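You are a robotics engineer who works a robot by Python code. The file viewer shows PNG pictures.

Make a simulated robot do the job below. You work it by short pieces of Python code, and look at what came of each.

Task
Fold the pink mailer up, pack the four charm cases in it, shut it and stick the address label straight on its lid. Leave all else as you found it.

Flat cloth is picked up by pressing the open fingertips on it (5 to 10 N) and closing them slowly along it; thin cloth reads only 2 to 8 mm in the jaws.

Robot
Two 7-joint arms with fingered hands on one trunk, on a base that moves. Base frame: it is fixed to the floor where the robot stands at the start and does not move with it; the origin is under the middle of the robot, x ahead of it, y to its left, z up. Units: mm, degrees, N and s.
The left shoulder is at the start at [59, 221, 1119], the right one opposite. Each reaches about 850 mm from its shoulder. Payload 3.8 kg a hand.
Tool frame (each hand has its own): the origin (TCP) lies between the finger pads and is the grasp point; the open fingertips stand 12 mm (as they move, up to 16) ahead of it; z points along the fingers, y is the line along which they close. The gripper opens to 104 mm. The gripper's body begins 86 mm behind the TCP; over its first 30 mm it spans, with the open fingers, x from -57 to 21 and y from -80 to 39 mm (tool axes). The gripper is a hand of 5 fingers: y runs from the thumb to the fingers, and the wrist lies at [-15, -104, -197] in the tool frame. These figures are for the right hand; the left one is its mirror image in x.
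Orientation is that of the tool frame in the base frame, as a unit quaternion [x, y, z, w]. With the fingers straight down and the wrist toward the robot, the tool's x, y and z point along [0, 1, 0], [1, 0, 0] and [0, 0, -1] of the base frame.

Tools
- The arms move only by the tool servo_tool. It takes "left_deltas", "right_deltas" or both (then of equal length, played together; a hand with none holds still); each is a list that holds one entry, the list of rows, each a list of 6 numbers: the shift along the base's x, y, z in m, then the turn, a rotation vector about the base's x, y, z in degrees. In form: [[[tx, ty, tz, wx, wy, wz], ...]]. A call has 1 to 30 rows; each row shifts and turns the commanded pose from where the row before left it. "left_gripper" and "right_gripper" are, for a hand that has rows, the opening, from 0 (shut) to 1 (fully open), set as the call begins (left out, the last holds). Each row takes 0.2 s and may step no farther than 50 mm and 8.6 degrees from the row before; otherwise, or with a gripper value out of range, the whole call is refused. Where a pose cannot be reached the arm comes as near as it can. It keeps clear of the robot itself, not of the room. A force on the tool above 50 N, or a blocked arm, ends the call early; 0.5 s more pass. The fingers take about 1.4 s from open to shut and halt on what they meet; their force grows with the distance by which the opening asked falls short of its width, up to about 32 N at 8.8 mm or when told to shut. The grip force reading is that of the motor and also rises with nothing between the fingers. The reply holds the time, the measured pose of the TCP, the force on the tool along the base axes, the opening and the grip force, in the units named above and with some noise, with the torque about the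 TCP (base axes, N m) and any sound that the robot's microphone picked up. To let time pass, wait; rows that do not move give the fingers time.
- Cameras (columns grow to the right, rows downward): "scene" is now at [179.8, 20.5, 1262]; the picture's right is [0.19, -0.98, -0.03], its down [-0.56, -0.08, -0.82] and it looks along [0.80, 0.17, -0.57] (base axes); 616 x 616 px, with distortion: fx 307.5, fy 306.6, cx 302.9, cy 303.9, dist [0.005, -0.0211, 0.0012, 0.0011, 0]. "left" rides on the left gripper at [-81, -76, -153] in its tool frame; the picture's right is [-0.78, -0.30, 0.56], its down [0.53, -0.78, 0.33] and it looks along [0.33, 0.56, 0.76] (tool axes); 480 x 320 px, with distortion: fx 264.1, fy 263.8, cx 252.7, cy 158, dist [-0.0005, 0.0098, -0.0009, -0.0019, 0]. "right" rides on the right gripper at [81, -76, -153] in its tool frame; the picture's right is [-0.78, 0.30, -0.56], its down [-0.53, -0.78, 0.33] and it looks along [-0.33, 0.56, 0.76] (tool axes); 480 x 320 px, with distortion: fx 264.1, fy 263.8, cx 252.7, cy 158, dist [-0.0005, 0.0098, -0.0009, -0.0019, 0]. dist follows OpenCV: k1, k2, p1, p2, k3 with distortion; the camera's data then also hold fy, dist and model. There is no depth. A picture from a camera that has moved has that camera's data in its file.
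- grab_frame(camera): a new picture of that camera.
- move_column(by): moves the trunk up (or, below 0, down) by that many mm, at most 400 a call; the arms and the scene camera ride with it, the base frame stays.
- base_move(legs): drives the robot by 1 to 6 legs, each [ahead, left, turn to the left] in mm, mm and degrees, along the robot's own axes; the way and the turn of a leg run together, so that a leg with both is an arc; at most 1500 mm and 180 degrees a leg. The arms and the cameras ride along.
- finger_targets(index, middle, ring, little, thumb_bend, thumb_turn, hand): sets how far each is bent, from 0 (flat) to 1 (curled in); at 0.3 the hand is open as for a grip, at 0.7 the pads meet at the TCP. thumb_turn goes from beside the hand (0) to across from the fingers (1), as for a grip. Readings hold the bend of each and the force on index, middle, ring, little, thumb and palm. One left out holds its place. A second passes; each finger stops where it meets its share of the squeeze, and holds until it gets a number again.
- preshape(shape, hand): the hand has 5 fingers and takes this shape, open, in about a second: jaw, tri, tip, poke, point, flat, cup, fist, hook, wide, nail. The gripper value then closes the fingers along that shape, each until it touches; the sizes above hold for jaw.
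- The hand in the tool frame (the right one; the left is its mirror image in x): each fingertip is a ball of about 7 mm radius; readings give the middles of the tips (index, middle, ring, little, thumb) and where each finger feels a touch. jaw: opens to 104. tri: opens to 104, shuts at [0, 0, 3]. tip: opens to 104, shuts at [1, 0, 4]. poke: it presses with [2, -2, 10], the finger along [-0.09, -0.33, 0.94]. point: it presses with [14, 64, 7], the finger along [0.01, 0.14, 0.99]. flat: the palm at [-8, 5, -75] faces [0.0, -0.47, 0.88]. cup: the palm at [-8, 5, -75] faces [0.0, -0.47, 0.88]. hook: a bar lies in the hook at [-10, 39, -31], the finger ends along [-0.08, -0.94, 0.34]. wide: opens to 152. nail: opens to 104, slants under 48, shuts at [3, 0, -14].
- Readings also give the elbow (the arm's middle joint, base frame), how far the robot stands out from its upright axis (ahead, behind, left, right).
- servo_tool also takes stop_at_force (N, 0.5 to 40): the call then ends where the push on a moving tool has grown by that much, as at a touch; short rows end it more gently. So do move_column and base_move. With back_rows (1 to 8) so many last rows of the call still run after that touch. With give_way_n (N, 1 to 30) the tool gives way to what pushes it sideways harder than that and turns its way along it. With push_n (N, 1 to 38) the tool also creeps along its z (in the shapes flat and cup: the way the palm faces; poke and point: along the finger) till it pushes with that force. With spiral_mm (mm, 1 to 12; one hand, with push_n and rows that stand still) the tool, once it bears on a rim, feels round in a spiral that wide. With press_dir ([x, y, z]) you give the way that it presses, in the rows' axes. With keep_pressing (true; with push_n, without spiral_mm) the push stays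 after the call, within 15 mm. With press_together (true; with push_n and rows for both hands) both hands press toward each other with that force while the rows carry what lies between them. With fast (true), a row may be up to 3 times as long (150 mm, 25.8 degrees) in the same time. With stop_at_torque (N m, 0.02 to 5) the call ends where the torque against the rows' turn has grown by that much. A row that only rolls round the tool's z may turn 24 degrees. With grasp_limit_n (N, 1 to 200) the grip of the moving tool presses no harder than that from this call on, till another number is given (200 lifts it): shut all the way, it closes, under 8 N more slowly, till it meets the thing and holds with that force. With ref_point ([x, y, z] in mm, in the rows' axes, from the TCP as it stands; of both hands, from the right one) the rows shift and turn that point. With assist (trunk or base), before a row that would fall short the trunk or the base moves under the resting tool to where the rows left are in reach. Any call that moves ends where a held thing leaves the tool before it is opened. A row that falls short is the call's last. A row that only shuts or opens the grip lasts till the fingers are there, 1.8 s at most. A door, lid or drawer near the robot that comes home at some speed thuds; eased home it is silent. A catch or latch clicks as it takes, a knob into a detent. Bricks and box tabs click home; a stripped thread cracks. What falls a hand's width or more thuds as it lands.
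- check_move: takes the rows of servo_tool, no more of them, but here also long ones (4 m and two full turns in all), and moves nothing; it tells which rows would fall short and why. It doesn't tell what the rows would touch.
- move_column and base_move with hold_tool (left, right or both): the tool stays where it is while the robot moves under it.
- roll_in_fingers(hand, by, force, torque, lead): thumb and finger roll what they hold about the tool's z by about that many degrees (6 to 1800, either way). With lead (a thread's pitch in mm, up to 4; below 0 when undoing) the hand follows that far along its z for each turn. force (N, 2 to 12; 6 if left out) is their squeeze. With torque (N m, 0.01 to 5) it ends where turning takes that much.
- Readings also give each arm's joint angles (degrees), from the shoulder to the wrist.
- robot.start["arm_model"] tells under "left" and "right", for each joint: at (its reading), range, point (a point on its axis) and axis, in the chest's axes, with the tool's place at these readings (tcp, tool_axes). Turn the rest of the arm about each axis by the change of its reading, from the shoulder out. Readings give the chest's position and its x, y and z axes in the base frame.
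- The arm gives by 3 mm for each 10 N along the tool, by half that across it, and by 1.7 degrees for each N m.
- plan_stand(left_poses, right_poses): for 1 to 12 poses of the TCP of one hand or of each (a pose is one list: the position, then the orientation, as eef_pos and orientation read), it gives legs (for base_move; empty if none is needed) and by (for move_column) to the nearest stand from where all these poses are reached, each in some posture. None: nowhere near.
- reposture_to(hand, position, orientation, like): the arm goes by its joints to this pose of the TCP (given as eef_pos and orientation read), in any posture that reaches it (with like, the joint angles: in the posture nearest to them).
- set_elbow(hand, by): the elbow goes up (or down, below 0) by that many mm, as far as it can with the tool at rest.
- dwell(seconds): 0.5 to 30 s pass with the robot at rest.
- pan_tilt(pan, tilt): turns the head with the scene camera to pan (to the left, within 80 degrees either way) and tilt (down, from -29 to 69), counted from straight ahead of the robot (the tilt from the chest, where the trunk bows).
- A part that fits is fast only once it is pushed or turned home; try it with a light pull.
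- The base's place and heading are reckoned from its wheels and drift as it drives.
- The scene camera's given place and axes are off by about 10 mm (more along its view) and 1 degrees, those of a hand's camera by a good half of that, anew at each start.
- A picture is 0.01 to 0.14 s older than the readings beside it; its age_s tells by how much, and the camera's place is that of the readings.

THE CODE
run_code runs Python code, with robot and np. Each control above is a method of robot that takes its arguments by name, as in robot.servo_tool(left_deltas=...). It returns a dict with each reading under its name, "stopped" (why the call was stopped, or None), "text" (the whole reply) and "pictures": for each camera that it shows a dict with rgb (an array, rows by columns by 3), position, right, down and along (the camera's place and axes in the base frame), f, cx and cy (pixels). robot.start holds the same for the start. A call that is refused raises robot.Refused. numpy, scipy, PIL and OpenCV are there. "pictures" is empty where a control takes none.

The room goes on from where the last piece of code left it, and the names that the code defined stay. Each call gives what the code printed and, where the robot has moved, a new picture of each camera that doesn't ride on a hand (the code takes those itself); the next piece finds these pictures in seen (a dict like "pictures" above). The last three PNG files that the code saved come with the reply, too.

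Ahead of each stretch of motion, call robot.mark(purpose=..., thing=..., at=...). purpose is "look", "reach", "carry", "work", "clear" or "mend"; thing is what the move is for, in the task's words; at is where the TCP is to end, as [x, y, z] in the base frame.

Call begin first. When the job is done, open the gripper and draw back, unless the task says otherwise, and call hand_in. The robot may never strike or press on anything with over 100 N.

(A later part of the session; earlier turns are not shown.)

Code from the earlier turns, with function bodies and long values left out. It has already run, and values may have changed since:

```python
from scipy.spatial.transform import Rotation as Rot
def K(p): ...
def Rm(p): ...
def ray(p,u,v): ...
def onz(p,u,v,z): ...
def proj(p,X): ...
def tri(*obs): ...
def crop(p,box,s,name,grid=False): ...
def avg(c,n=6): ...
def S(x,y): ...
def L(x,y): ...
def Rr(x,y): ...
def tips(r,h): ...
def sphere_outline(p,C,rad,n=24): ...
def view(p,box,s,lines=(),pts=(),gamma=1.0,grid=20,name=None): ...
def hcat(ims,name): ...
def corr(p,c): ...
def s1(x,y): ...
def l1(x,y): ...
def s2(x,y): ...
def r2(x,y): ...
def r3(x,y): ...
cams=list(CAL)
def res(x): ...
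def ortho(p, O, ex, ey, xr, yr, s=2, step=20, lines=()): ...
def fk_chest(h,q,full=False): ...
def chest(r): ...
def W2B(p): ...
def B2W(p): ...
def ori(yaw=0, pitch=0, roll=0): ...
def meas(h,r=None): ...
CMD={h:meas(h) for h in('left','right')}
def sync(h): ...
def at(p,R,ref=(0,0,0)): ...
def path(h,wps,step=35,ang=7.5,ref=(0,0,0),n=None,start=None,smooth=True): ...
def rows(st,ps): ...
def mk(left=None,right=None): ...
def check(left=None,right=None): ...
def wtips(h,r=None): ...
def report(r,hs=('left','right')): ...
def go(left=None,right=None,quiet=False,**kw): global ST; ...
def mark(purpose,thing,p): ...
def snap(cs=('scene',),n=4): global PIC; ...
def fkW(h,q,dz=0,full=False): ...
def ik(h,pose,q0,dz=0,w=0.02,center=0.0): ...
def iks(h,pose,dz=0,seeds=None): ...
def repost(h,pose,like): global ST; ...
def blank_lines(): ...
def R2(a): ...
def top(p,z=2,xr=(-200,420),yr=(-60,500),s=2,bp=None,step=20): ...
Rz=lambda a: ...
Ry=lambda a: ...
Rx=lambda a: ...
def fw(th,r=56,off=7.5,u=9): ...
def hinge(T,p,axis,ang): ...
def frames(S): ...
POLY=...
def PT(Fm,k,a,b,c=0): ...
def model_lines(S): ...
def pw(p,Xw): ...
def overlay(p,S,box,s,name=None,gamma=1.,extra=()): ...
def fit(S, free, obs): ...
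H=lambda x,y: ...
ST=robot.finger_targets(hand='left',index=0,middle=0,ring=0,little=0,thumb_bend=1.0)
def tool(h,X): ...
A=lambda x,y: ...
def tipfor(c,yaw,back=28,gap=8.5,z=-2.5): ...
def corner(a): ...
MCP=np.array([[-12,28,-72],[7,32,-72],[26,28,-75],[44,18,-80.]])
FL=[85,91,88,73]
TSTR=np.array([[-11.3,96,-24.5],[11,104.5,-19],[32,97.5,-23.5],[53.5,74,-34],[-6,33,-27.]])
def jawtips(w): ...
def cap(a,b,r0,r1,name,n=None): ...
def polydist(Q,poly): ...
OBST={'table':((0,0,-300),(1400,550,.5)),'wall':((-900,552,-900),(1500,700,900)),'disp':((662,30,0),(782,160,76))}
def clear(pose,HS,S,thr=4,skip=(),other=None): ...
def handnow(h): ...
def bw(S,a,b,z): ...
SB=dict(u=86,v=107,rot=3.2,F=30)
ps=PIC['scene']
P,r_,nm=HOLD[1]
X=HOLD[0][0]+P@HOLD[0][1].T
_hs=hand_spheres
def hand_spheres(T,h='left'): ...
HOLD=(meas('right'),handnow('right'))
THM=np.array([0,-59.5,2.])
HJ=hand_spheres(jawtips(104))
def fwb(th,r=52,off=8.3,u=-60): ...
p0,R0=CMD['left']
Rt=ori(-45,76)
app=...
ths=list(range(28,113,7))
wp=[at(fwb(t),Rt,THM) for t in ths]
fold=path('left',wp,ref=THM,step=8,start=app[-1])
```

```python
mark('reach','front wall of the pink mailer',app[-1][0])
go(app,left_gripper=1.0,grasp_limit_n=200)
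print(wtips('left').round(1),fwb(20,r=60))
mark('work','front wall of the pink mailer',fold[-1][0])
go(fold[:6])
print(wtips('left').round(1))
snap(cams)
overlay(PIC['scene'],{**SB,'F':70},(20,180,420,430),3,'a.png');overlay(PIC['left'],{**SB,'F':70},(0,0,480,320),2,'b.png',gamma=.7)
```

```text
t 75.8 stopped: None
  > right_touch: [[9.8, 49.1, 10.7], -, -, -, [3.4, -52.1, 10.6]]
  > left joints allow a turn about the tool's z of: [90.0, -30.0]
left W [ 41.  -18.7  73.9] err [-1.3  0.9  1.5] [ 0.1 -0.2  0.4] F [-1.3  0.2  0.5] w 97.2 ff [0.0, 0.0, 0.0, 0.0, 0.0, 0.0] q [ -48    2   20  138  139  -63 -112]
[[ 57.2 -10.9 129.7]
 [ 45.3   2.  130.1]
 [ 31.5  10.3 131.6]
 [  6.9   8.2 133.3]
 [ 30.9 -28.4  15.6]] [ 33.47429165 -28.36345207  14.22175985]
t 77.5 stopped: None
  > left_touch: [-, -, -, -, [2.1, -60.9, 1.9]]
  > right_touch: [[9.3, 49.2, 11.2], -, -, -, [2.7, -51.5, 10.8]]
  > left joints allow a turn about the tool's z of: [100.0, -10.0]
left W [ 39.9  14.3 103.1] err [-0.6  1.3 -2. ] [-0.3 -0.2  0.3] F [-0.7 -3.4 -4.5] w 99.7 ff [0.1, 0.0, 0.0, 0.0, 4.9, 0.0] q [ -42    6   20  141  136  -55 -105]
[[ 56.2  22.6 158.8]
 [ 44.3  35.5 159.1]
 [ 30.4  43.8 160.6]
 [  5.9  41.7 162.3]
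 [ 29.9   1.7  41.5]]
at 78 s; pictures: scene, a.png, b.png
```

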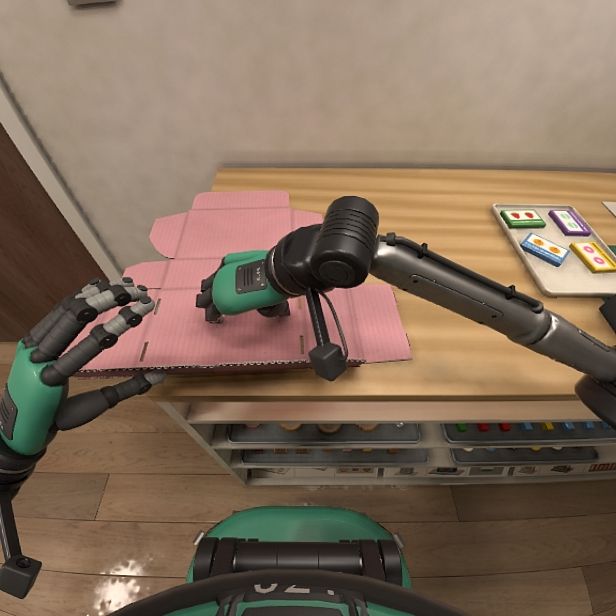

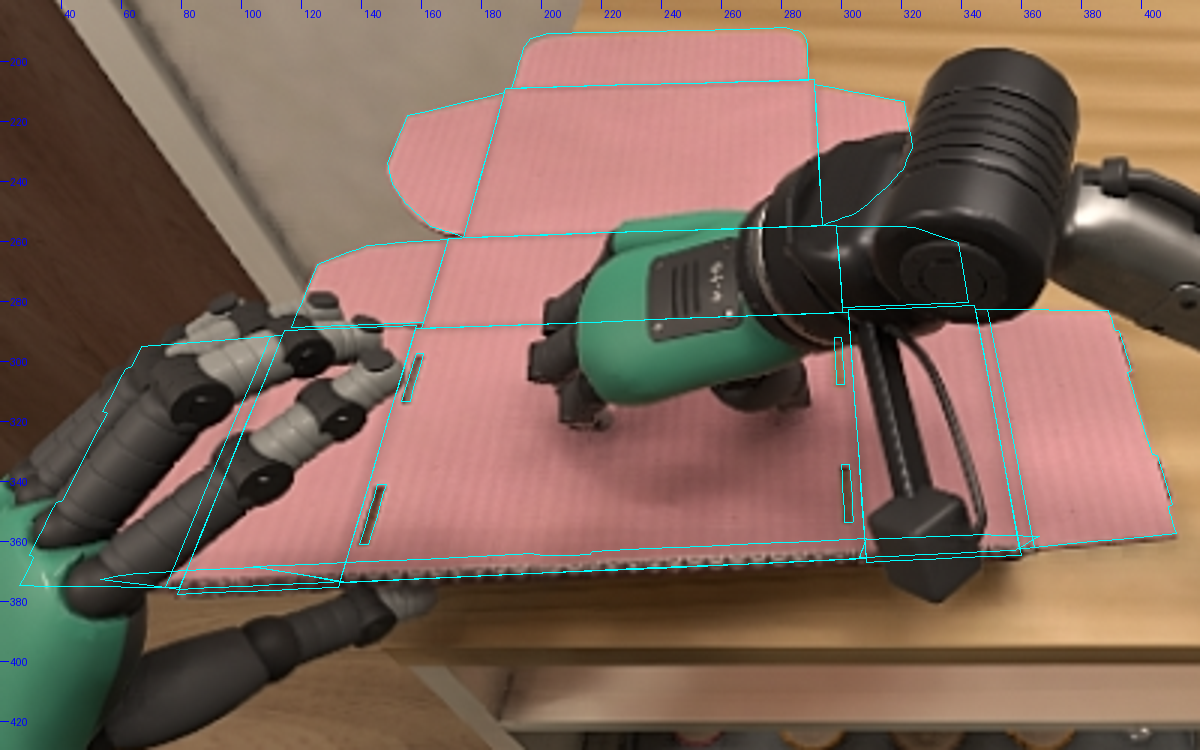

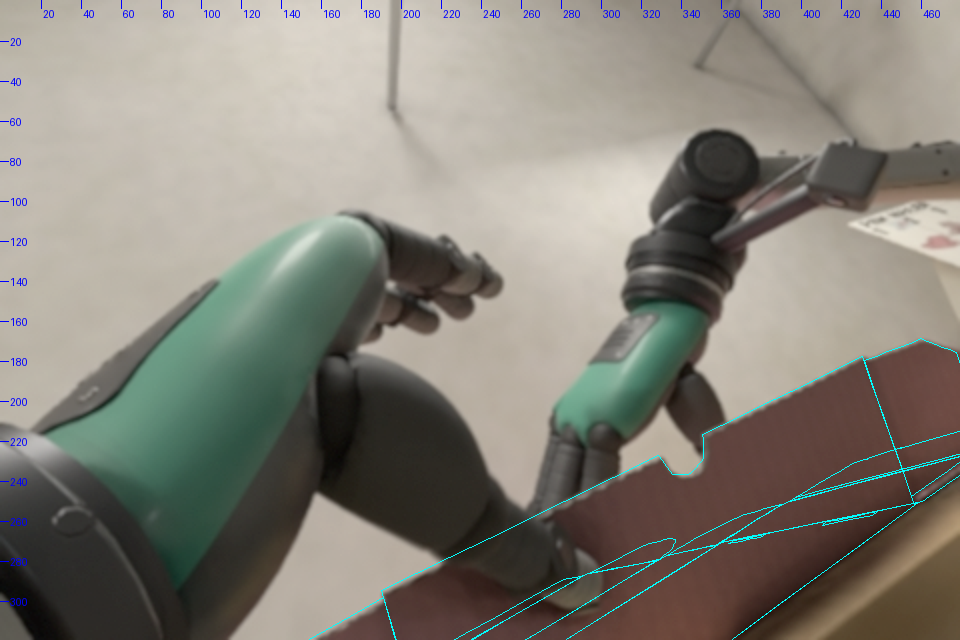

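```python
wp=[at(fwb(t,r=54),Rt,THM) for t in range(78,119,8)]
fold2=path('left',wp,ref=THM,step=8)
check(fold2)
go(fold2)
print(wtips('left').round(1))
snap(cams)
overlay(PIC['scene'],{**SB,'F':114},(20,180,420,430),3,'a.png');overlay(PIC['right'],{**SB,'F':114},(0,0,480,320),2,'b.png',gamma=.7)
```

```text
CHECK every row is in reach
left fingertips at the last pose, as now bent (base frame): [[494.0, 543.0, 1015.0], [505.0, 555.0, 1016.0], [512.0, 571.0, 1017.0], [506.0, 595.0, 1020.0], [474.0, 565.0, 902.0]]
t 80.1 stopped: None
  > left_touch: [-, -, -, -, [5.2, -62.0, 7.1]]
  > right_touch: [[9.9, 49.4, 11.1], -, -, -, [3.5, -52.0, 11.1]]
  > left joints allow a turn about the tool's z of: [130.0, -20.0]
left W [ 37.4  58.7 111.3] err [-0.6  1.1  0. ] [-0.1 -0.3  0.1] F [ 1.6 -3.5  2.3] w 97.8 ff [0.0, 0.0, 0.0, 0.1, 3.6, 0.0] q [ -32   11   18  137  134  -48 -100]
[[ 53.5  66.7 167.1]
 [ 41.7  79.6 167.4]
 [ 27.8  88.  168.9]
 [  3.3  86.  170.5]
 [ 30.7  51.2  57.5]]
at 81 s; pictures: scene, a.png, b.png
```

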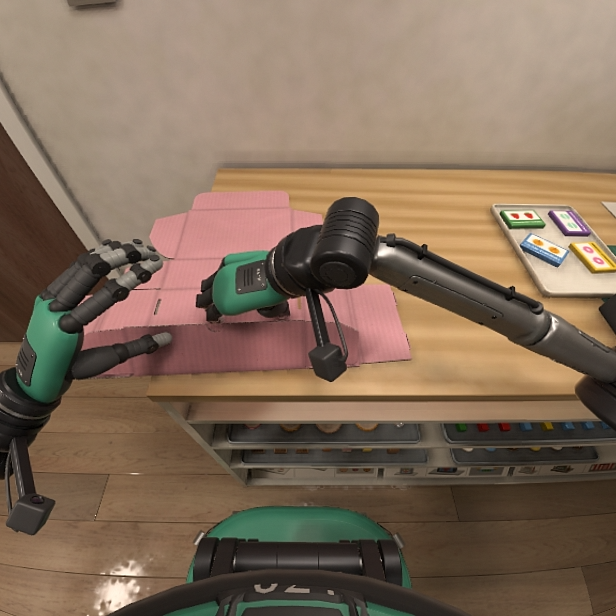

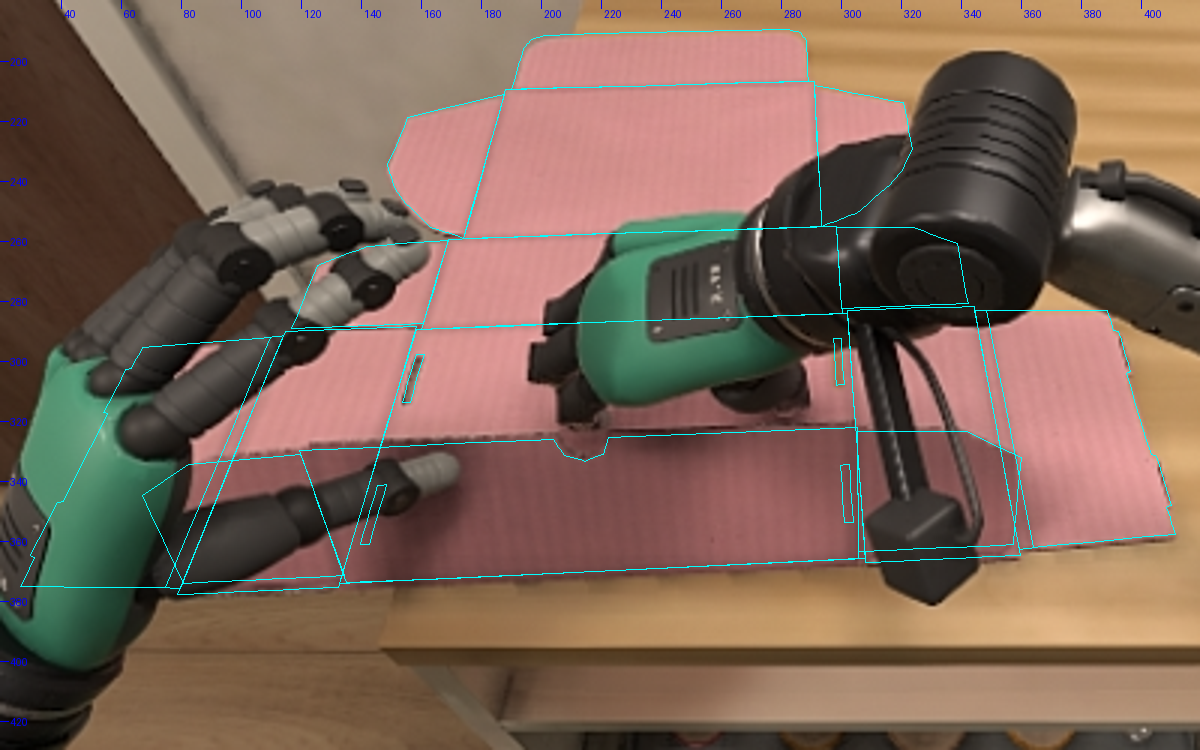

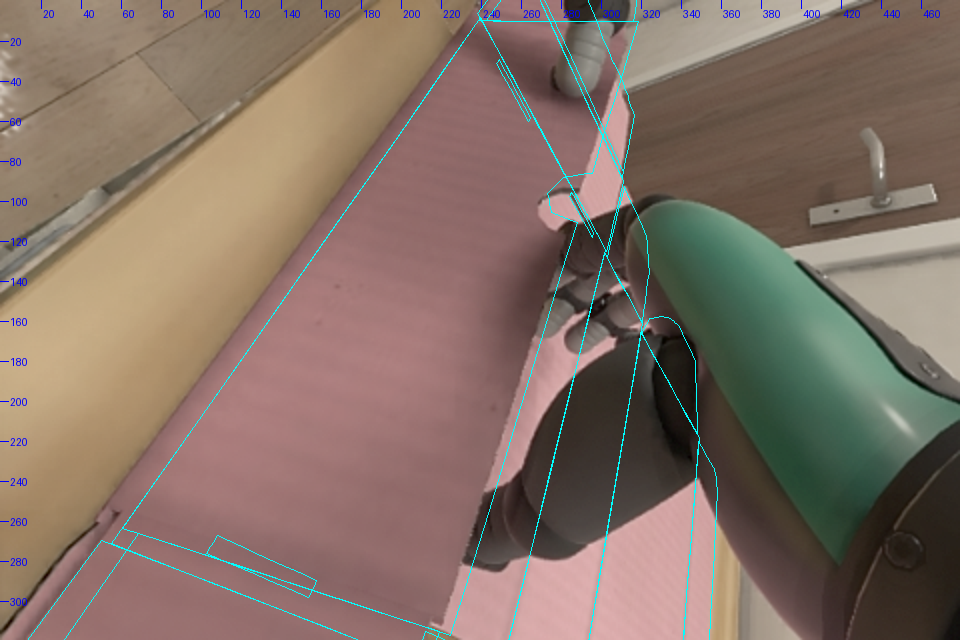

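```python
wp=[at(fwb(t,r=54,u=u),Rt,THM) for t,u in[(104,-60),(88,-62),(68,-70)]]
mark('clear','front wall of the pink mailer',wp[-1][0])
go(path('left',wp,ref=THM,step=12))
print(wtips('left').round(1))
snap(cams)
overlay(PIC['scene'],{**SB,'F':85},(20,180,420,430),3,'a.png');overlay(PIC['right'],{**SB,'F':85},(0,0,480,320),2,'b.png',gamma=.7);overlay(PIC['left'],{**SB,'F':85},(0,0,480,320),2,'c.png',gamma=.7)
```

```text
t 82.7 stopped: None
  > left_touch: [-, -, -, -, [6.1, -58.0, 4.4]]
  > right_touch: [[10.4, 48.9, 10.9], -, -, -, [3.3, -52.0, 9.6]]
  > left joints allow a turn about the tool's z of: [100.0, -10.0]
left W [ 30.4  12.7 105.4] err [-0.1  1.6 -1.3] [ 0.2 -0.2  0.6] F [ 0.3 -0.2  0. ] w 99.8 ff [0.0, 0.1, 0.0, 0.0, 0.5, 0.1] q [ -42    6   22  141  138  -56 -105]
[[ 46.6  20.6 161.2]
 [ 34.7  33.4 161.6]
 [ 20.8  41.7 163.1]
 [ -3.8  39.5 164.8]
 [ 19.7   2.4  44.7]]
at 83 s; pictures: scene, a.png, b.png, c.png
```

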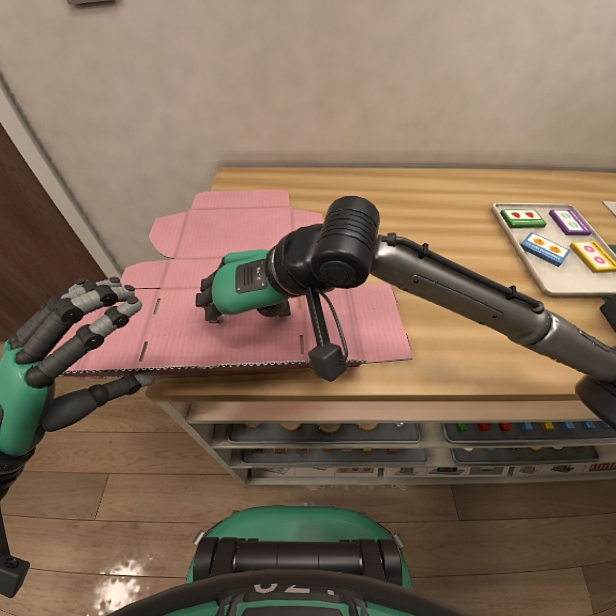

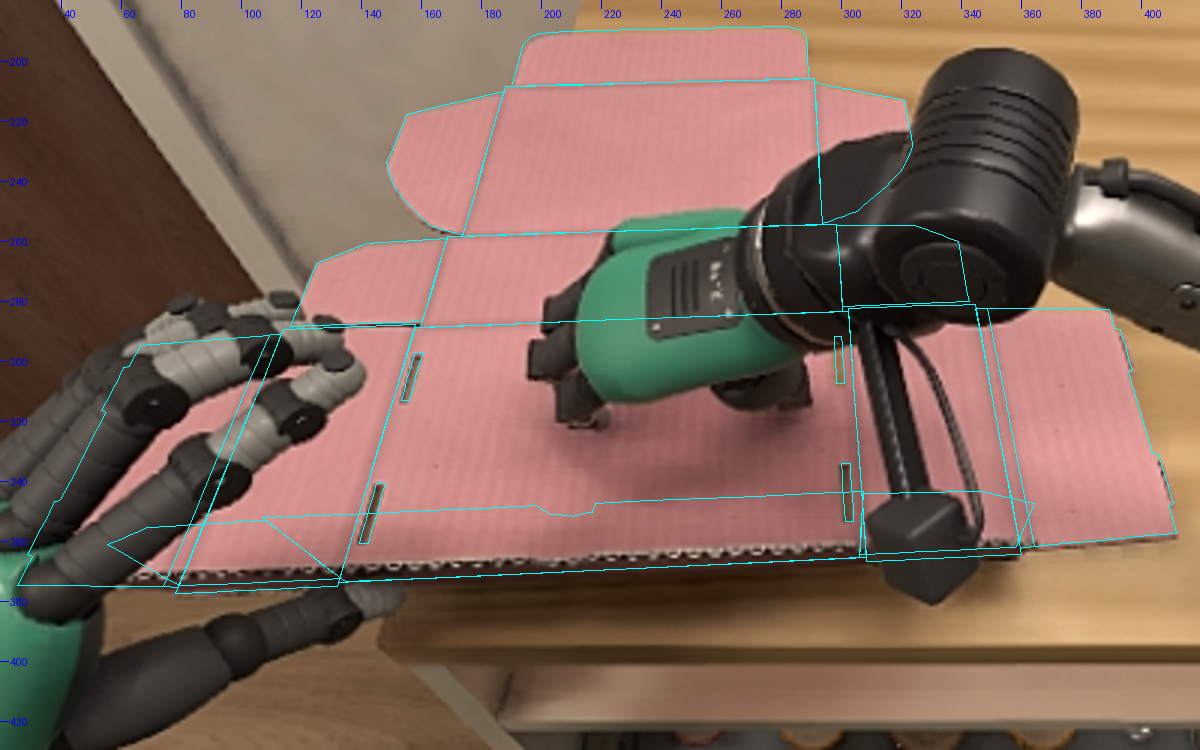

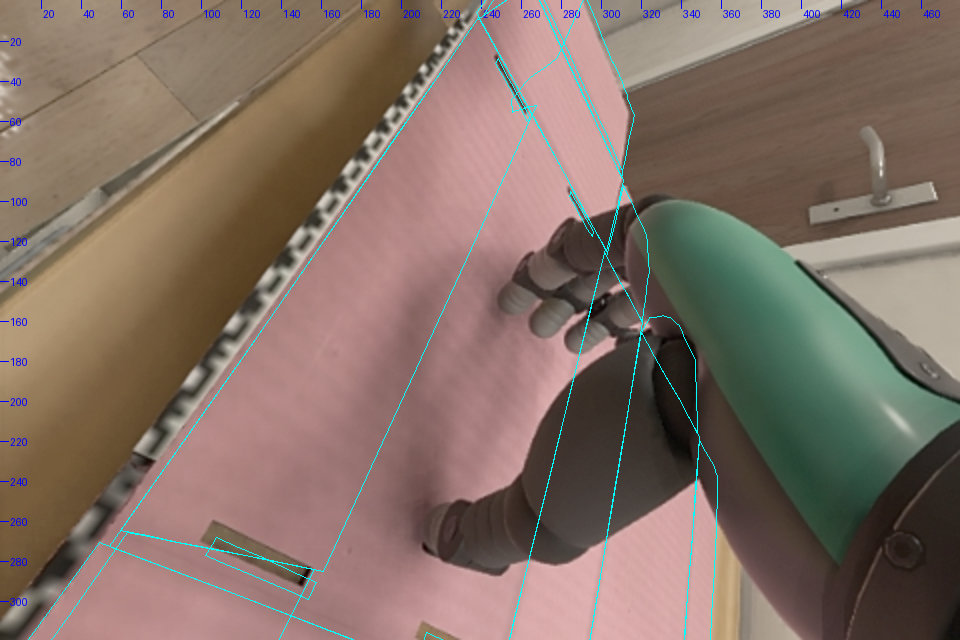

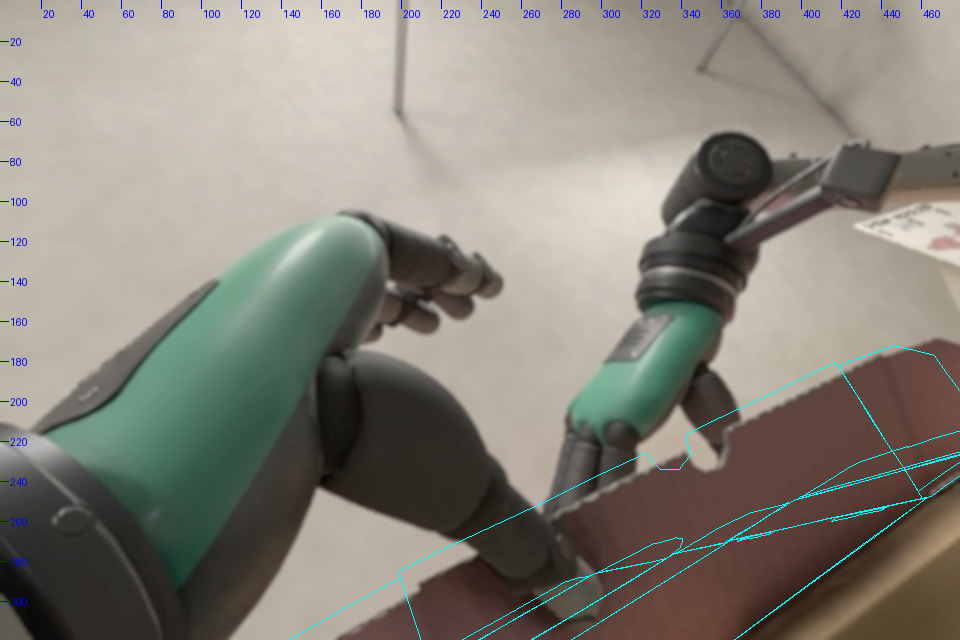

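```python
pH,RH=meas('right');ca=pH+RH@np.array([9.8,49,11.]);cb=pH+RH@np.array([3.3,-52,10.5]);ax=(cb-ca)/np.linalg.norm(cb-ca);mid=(ca+cb)/2
def rolled(a,pose):
    Q=Rot.from_rotvec(ax*np.radians(a)).as_matrix();return (mid+Q@(pose[0]-mid),Q@pose[1])
HR=handnow('right')
for a in(-16,-22):
    po=rolled(a,(pH,RH));print(a,po[0].round(1),(po[0]+np.array(ST['right_fingertips'])@po[1].T).round(1).tolist())
    for t in(130,140,150,160):print(t,clear(po,HR,{**SB,'F':t},thr=10,skip=('floor','table')))
H2=(rolled(-20,(pH,RH)),HR)
for t in range(110,166,10):print(t,clear(at(fwb(t,r=54),Rt,THM),HJ,{**SB,'F':t},other=H2))
```

```text
-16 [120.7 119.6  14.1] [[75.0, 111.8, 10.5], [75.0, 129.0, 11.9], [74.5, 144.3, 18.0], [72.2, 158.7, 34.1], [167.0, 123.9, 10.9]]
130 {}
140 {'F': ('index', 8.4)}
150 {'F': ('index', 4.3)}
160 {'F': ('index', 1.7)}
-22 [120.6 120.8  13.5] [[74.9, 112.6, 10.1], [74.9, 129.8, 9.8], [74.3, 145.8, 14.3], [71.8, 161.7, 28.7], [166.9, 124.8, 10.4]]
130 {}
140 {}
150 {'F': ('index', 8.1)}
160 {'F': ('index', 4.2)}
110 {'F': ('thumbtip', -0.9)}
120 {'F': ('thumbtip', -1.0)}
130 {'F': ('thumbtip', -1.0)}
140 {'F': ('thumbtip', -1.0)}
150 {'F': ('thumbtip', -1.0)}
160 {'F': ('thumbtip', -1.0)}
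at 83 s; pictures: none, as the robot has not moved
```

```python
CMD['right']=(pH,CMD['right'][1])
c0_=CMD['right']
mark('work','front wall of the pink mailer',at(fwb(155,r=54),Rt,THM)[0])
go(right=[rolled(a,c0_) for a in(-6,-12,-17.5)],push_n=24,press_dir=[0,0,-1],keep_pressing=True)
wp=[at(fwb(t,r=54,u=np.interp(t,[70,100],[-69,-60])),Rt,THM) for t in (80,95,110,125,140,155)]
fold3=path('left',wp,ref=THM,step=[13,13,11,9,8,7]);check(fold3)
go(fold3)
print(wtips('left').round(1))
snap(cams)
overlay(PIC['scene'],{**SB,'F':153},(20,180,420,430),3,'a.png');overlay(PIC['right'],{**SB,'F':153},(0,0,480,320),2,'b.png',gamma=.7)
```

```text
t 83.9 stopped: None
  > left_touch: [-, -, -, -, [4.4, -55.6, 4.5]]
  > right_touch: [[11.8, 48.6, 10.7], -, -, -, [5.0, -51.9, 11.4]]
  > right joints allow a turn about the tool's z of: [100.0, -160.0]
right W [120.6 122.3  14.8] err [-0.1  2.4  0.9] [ 0.6 -0.4  0.1] F [ 0.6  5.7 25.9] w 74.8 ff [6.5, 0.1, 0.0, 0.0, 18.9, 0.0] q [ 63  24 -60 107  71 -74 -26]
CHECK every row is in reach
left fingertips at the last pose, as now bent (base frame): [[521.0, 548.0, 994.0], [532.0, 561.0, 995.0], [538.0, 576.0, 996.0], [533.0, 600.0, 998.0], [501.0, 570.0, 881.0]]
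t 86.2 stopped: None
  > left_touch: [-, -, -, -, [2.8, -58.0, 10.0]]
  > right_touch: [[7.9, 49.4, 11.0], -, -, -, [3.0, -51.9, 9.9]]
  > left joints allow a turn about the tool's z of: [150.0, -50.0]
left W [34.7 78.3 96.1] err [-1.7 -6.6  6. ] [-1.   0.2  0. ] F [ -5.1 -15.8  16.5] w 97.0 ff [0.0, 0.0, 0.1, 0.1, 22.8, 0.1] q [-27  13  16 133 133 -47 -99]
[[ 51.4  87.1 151.6]
 [ 39.6 100.1 151.8]
 [ 25.8 108.5 153.3]
 [  1.2 106.6 155.2]
 [ 30.   69.9  44.6]]
at 88 s; pictures: scene, a.png, b.png
```

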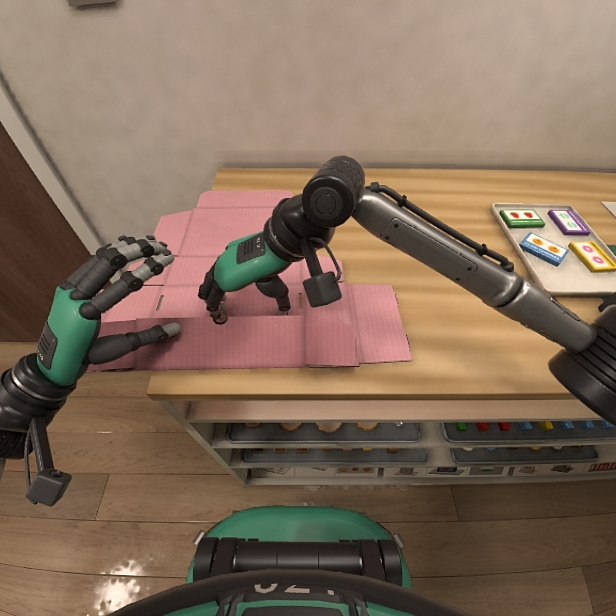

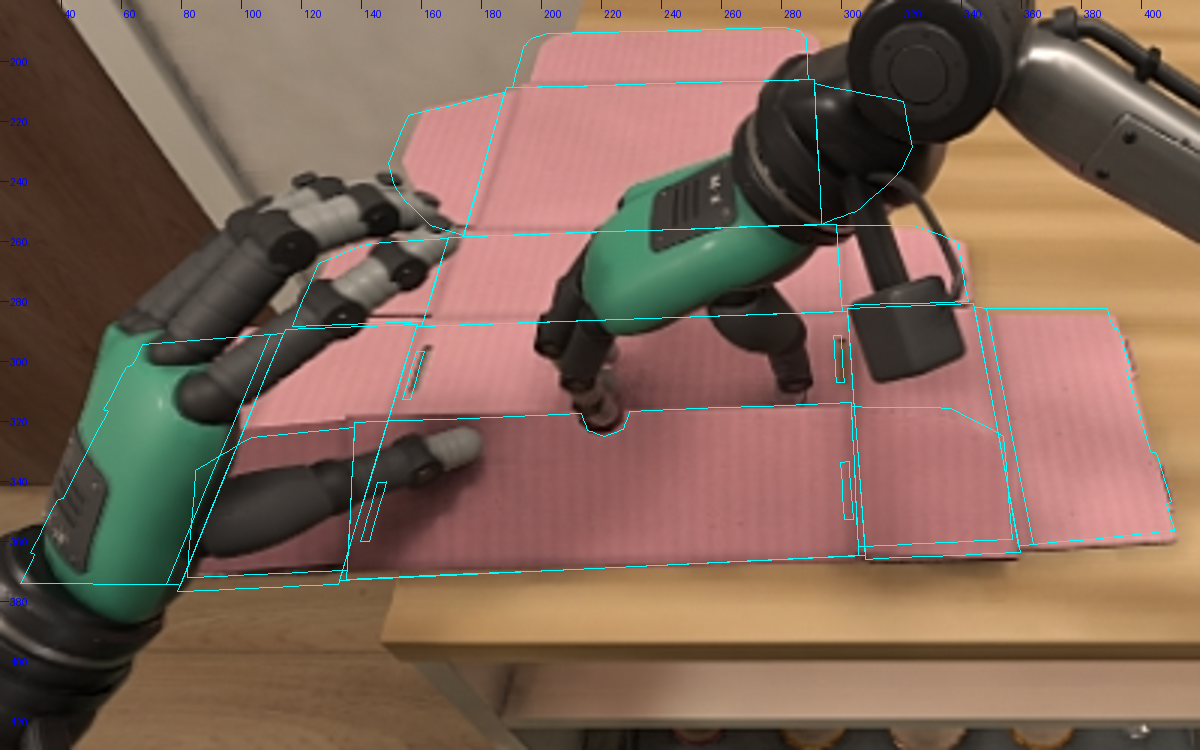

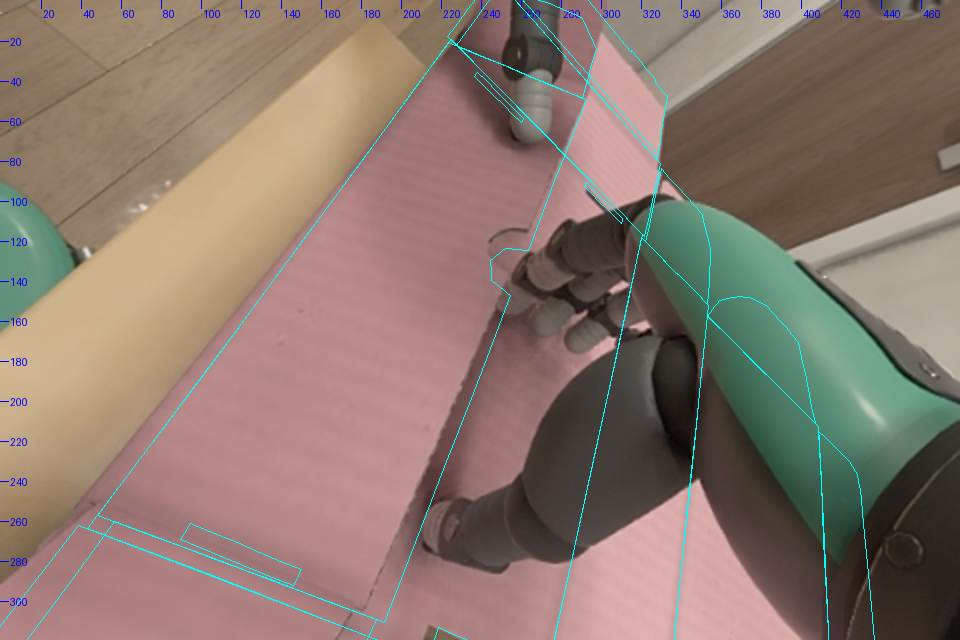

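```python
report(ST,['right'])
ps,pr_,pl_=PIC['scene'],PIC['right'],PIC['left']
view(ps,(100,280,400,400),5,name='a.png',gamma=.8)
A=lambda x,y:(20+x/3-.5,180+y/3-.5)
obs=[(ps,'floor',-109,55,*A(430,346)),(ps,'floor',-109,24,*A(414,393)),(ps,'iR',257.5,-68,*A(1172,540)),(ps,'iR',257.5,68,*A(1112,310)),(ps,'lid',-104,285,*A(522,90)),(ps,'lid',-104,141.5,*A(475,229)),
(pr_,'floor',-109,24,*H(589,181)),(pr_,'F',112.5,-142.5,*H(364,606)),(pr_,'F',-11,-142.5,*H(528,230)),(ps,'F',-112.5,-142.5,*A(346,417)),(ps,'F',112.5,-142.5,*A(856,405)),(pr_,'F',112.5,-73,*H(97,503))]
S2=fit({**SB,'F':140},['u','v','rot','F'],obs)
print(clear(meas('right'),handnow('right'),S2,thr=15,skip=('floor','table')),clear(meas('left'),handnow('left'),S2,thr=15))
overlay(pr_,S2,(0,0,480,320),2,'b.png');overlay(pl_,S2,(0,0,480,320),2,'c.png',gamma=.7)
```

```text
t 86.2 stopped: None
  > left_touch: [-, -, -, -, [2.8, -58.0, 10.0]]
  > right_touch: [[7.9, 49.4, 11.0], -, -, -, [3.0, -51.9, 9.9]]
  > left joints allow a turn about the tool's z of: [150.0, -50.0]
right W [120.9 120.4  14.7] err [0.3 0.4 0.8] [ 0.6 -0.  -0.2] F [ 2.2  7.8 23.7] w 74.8 ff [8.3, 0.0, 0.0, 0.0, 14.5, 0.0] q [ 63  24 -60 107  71 -74 -26]
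rms 1.97 {'u': 85.8, 'v': 106.7, 'rot': 1.7, 'F': 143.8}
{'F': ('index', 10.0)} {'F': ('thumbtip', 4.0)}
at 88 s; pictures: a.png, b.png, c.png
```

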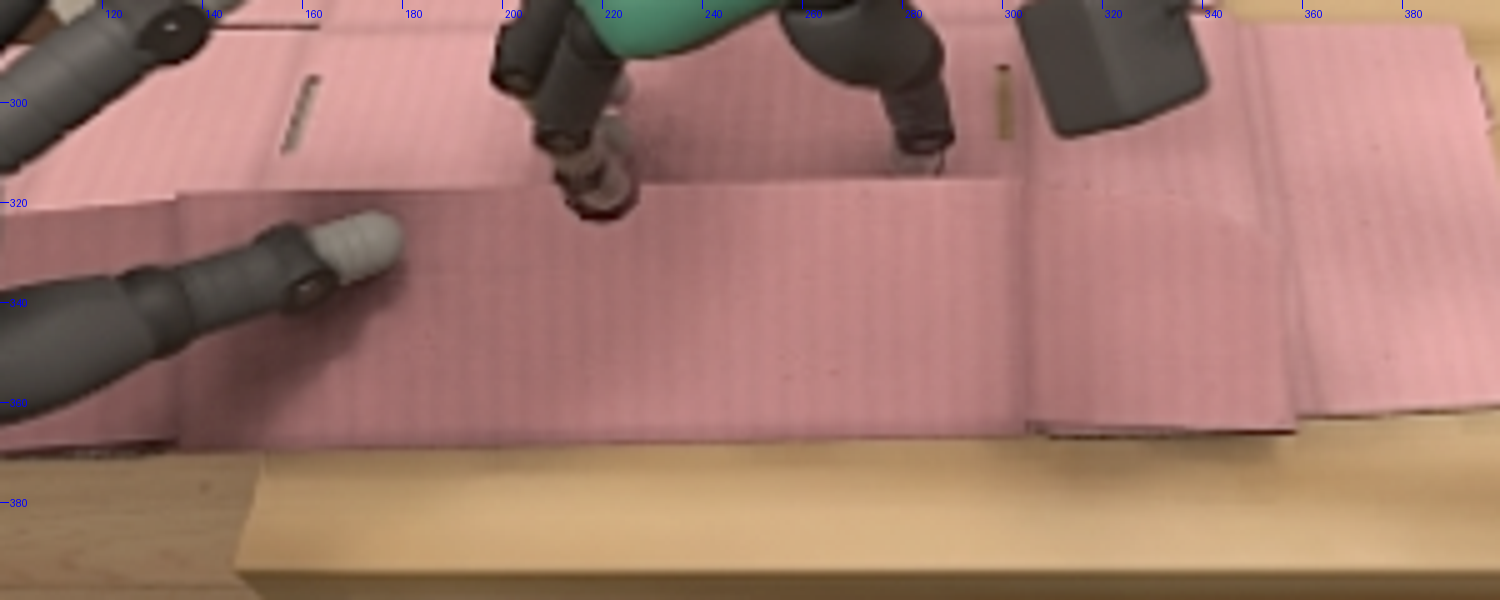

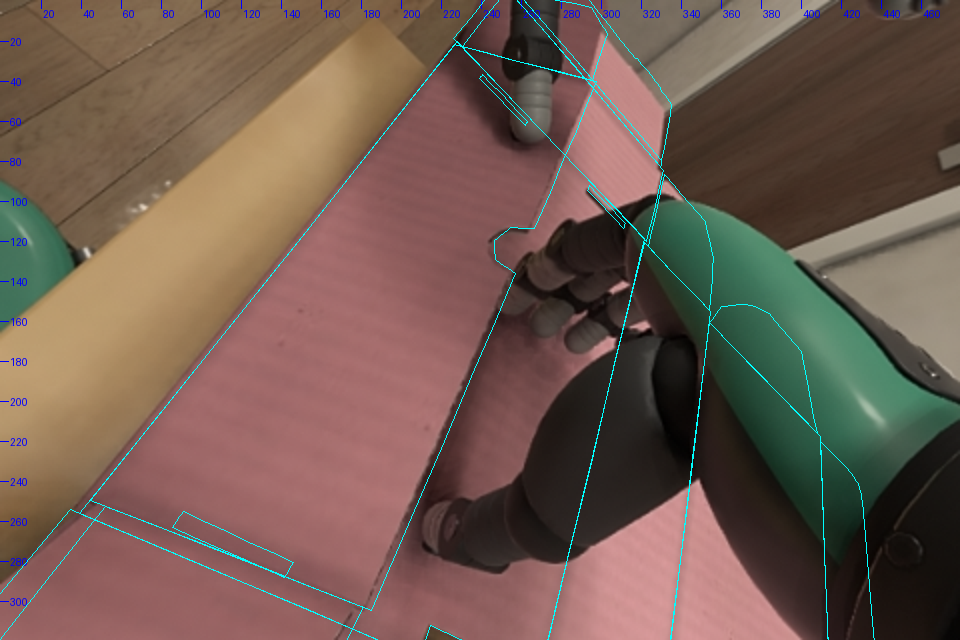

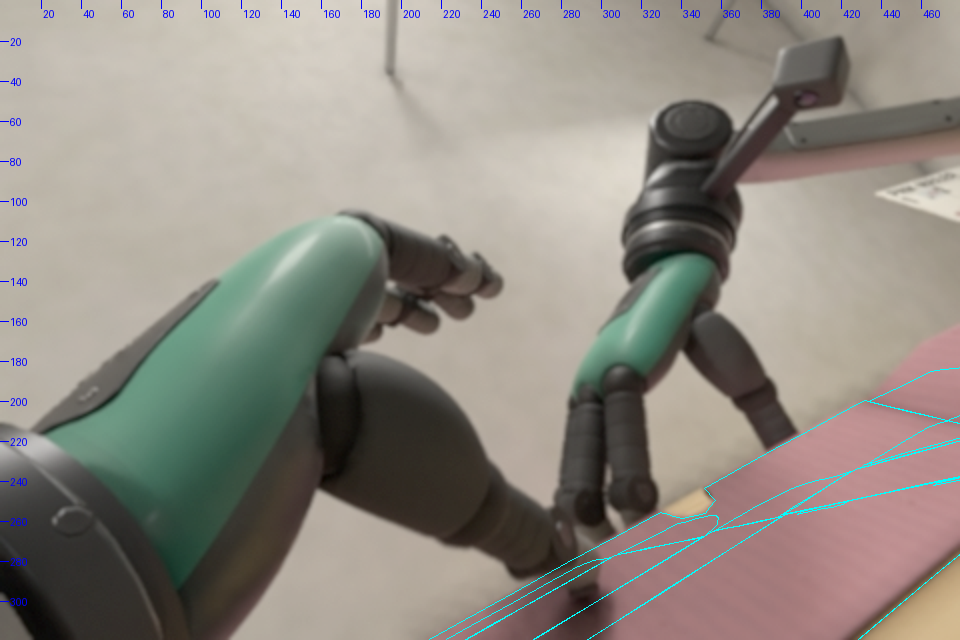

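```python
SB=dict(u=86,v=107,rot=1.8,F=80)
wp=[at(fwb(t,r=r_,u=u,off=o),Rt,THM) for t,r_,u,o in[(138,54,-60,9),(120,54,-60,9),(100,54,-64,9),(78,48,-95,12),(72,40,-160,14)]]
for po,t in zip(wp,(138,120,100,78,76)):print(clear(po,HJ,{**SB,'F':t}))
mark('reach','front left ear of the pink mailer',wp[-1][0])
pl=path('left',wp,ref=THM,step=[9,12,14,20,22]);check(pl)
go(pl)
print(wtips('left').round(1))
snap(cams)
overlay(PIC['scene'],SB,(20,180,420,430),3,'a.png');overlay(PIC['right'],SB,(0,0,480,320),2,'b.png',gamma=.7);overlay(PIC['left'],SB,(0,0,480,320),2,'c.png',gamma=.7)
```

```text
{'F': ('thumbtip', -0.3)}
{'F': ('thumbtip', -0.3)}
{'F': ('thumbtip', -0.1)}
{'F': ('thumbtip', 3.2)}
{}
CHECK every row is in reach
left fingertips at the last pose, as now bent (base frame): [[436.0, 636.0, 998.0], [447.0, 649.0, 998.0], [454.0, 664.0, 999.0], [448.0, 688.0, 1002.0], [417.0, 656.0, 887.0]]
t 90.4 stopped: None
  > right_touch: [[9.5, 48.7, 10.6], -, -, -, [2.5, -52.1, 11.2]]
  > left joints allow a turn about the tool's z of: [130.0, -50.0]
left W [-63.6  13.5  94.6] err [-1.5  1.4  1.2] [ 0.1 -0.2  0.4] F [ 0.8 -0.5 -0.6] w 101.8 ff [0.0, 0.0, 0.0, 0.1, 0.0, 0.1] q [ -38   12   36  129  148  -66 -100]
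[[-47.3  21.4 150.4]
 [-59.2  34.2 150.8]
 [-73.1  42.5 152.3]
 [-97.6  40.5 154. ]
 [-72.4   3.8  36.4]]
at 90 s; pictures: scene, a.png, b.png, c.png
```

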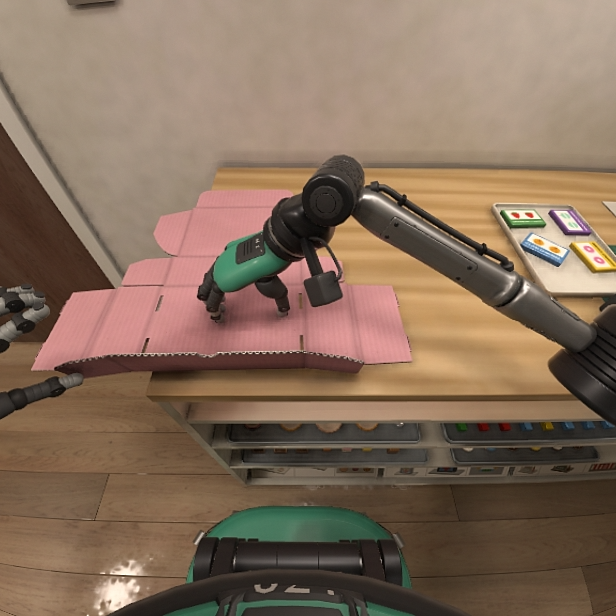

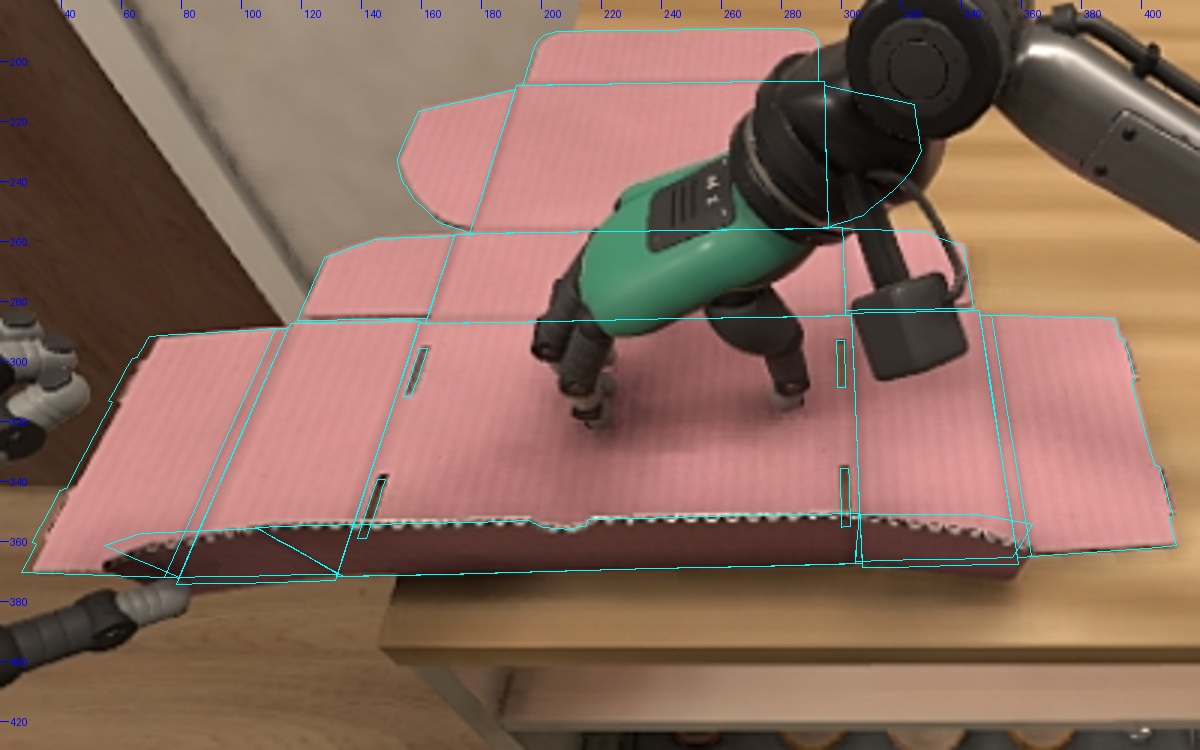

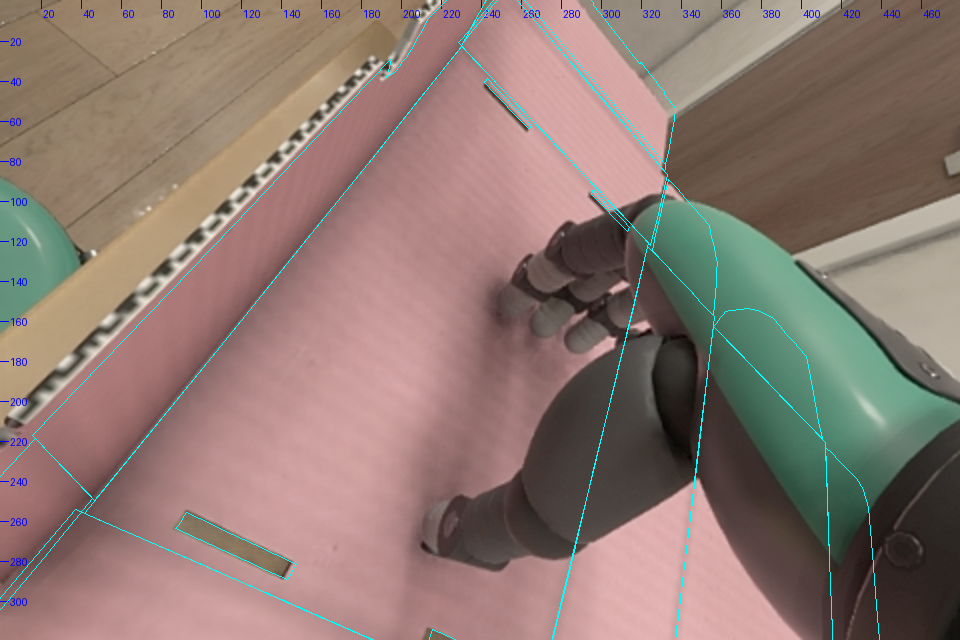

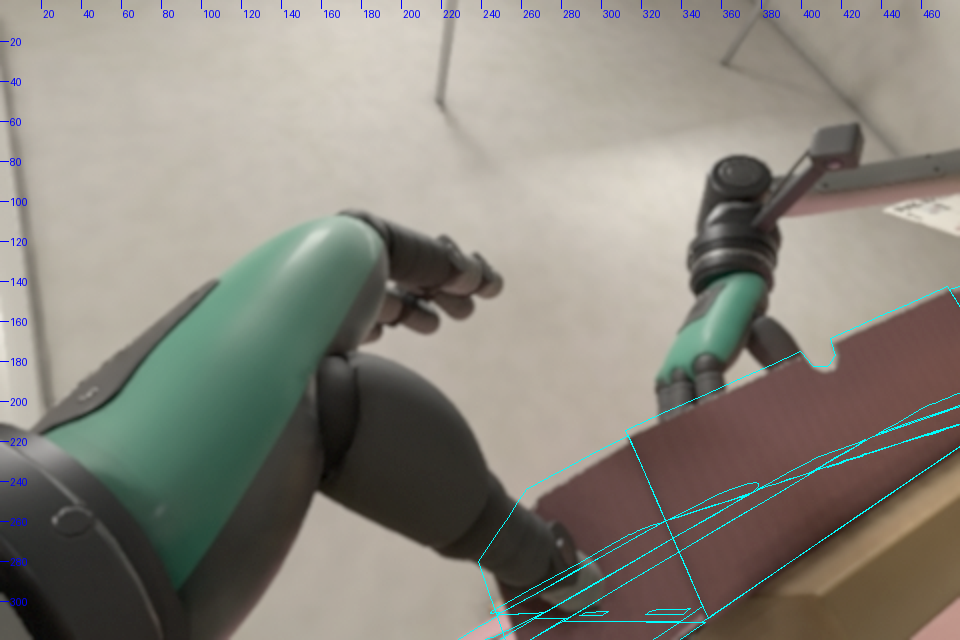

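```python
HOLD=(meas('right'),handnow('right'))
def earpt(S,k,e,r=48,h=33,off=9.5):
    g=-1 if k[-1]=='L' else 1;b=-1 if k[1]=='F' else 1
    return PT(frames({**S,k:e}),k,g*(112.5+r),b*(73+h),-off)
es=[-4,15,35,55,75,95,115,134]
wp=[at(earpt({**SB,'F':np.interp(e,[0,60,134],[82,82,76])},'eFL',e),ori(np.interp(e,[-4,40,115],[-45,-55,-88]),76),THM) for e in es]
for e,po in zip(es,wp):print(e,clear(po,HJ,{**SB,'eFL':e,'F':np.interp(e,[0,60,134],[82,82,76])},other=HOLD))
pl=path('left',wp,ref=THM,step=12);print(len(pl));check(pl)
mark('work','front left ear of the pink mailer',pl[-1][0])
go(pl)
print(wtips('left').round(1))
snap(cams)
S2={**SB,'eFL':130,'F':76}
overlay(PIC['scene'],S2,(20,220,320,430),4,'a.png');overlay(PIC['right'],S2,(0,0,480,320),2,'b.png',gamma=.7);overlay(PIC['left'],S2,(0,0,480,320),2,'c.png',gamma=.7)
```

```text
-4 {'eFL': ('thumbtip', 0.7)}
15 {'eFL': ('thumbtip', 0.5)}
35 {'eFL': ('thumbtip', 0.4)}
55 {'eFL': ('thumbtip', 0.3)}
75 {'eFL': ('thumbtip', 0.3)}
95 {'eFL': ('thumbtip', 0.3)}
115 {'eFL': ('thumbtip', 0.3)}
134 {'eFL': ('thumbtip', 0.4)}
11
CHECK every row is in reach
left fingertips at the last pose, as now bent (base frame): [[484.0, 565.0, 1006.0], [501.0, 567.0, 1006.0], [516.0, 573.0, 1007.0], [529.0, 594.0, 1010.0], [485.0, 596.0, 892.0]]
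t 93.3 stopped: None
  > left_touch: [-, -, -, -, [-4.7, -58.1, 6.9]]
  > right_touch: [[10.5, 48.9, 11.7], -, -, -, [3.3, -51.8, 10.9]]
  > left joints allow a turn about the tool's z of: [110.0, -100.0]
left W [12.6 66.2 98. ] err [-1.2  2.5 -3.7] [ 0.1 -0.1  0.4] F [-1.3  0.1  0.5] w 96.1 ff [0.0, 0.0, 0.0, 0.1, 0.8, 0.0] q [  0  31  11 105 145 -85 -82]
[[ 29.9  60.7 153.7]
 [ 30.   78.3 154.1]
 [ 25.5  93.8 155.7]
 [  6.1 109.  157.5]
 [  0.5  64.7  40.1]]
at 94 s; pictures: scene, a.png, b.png, c.png
```

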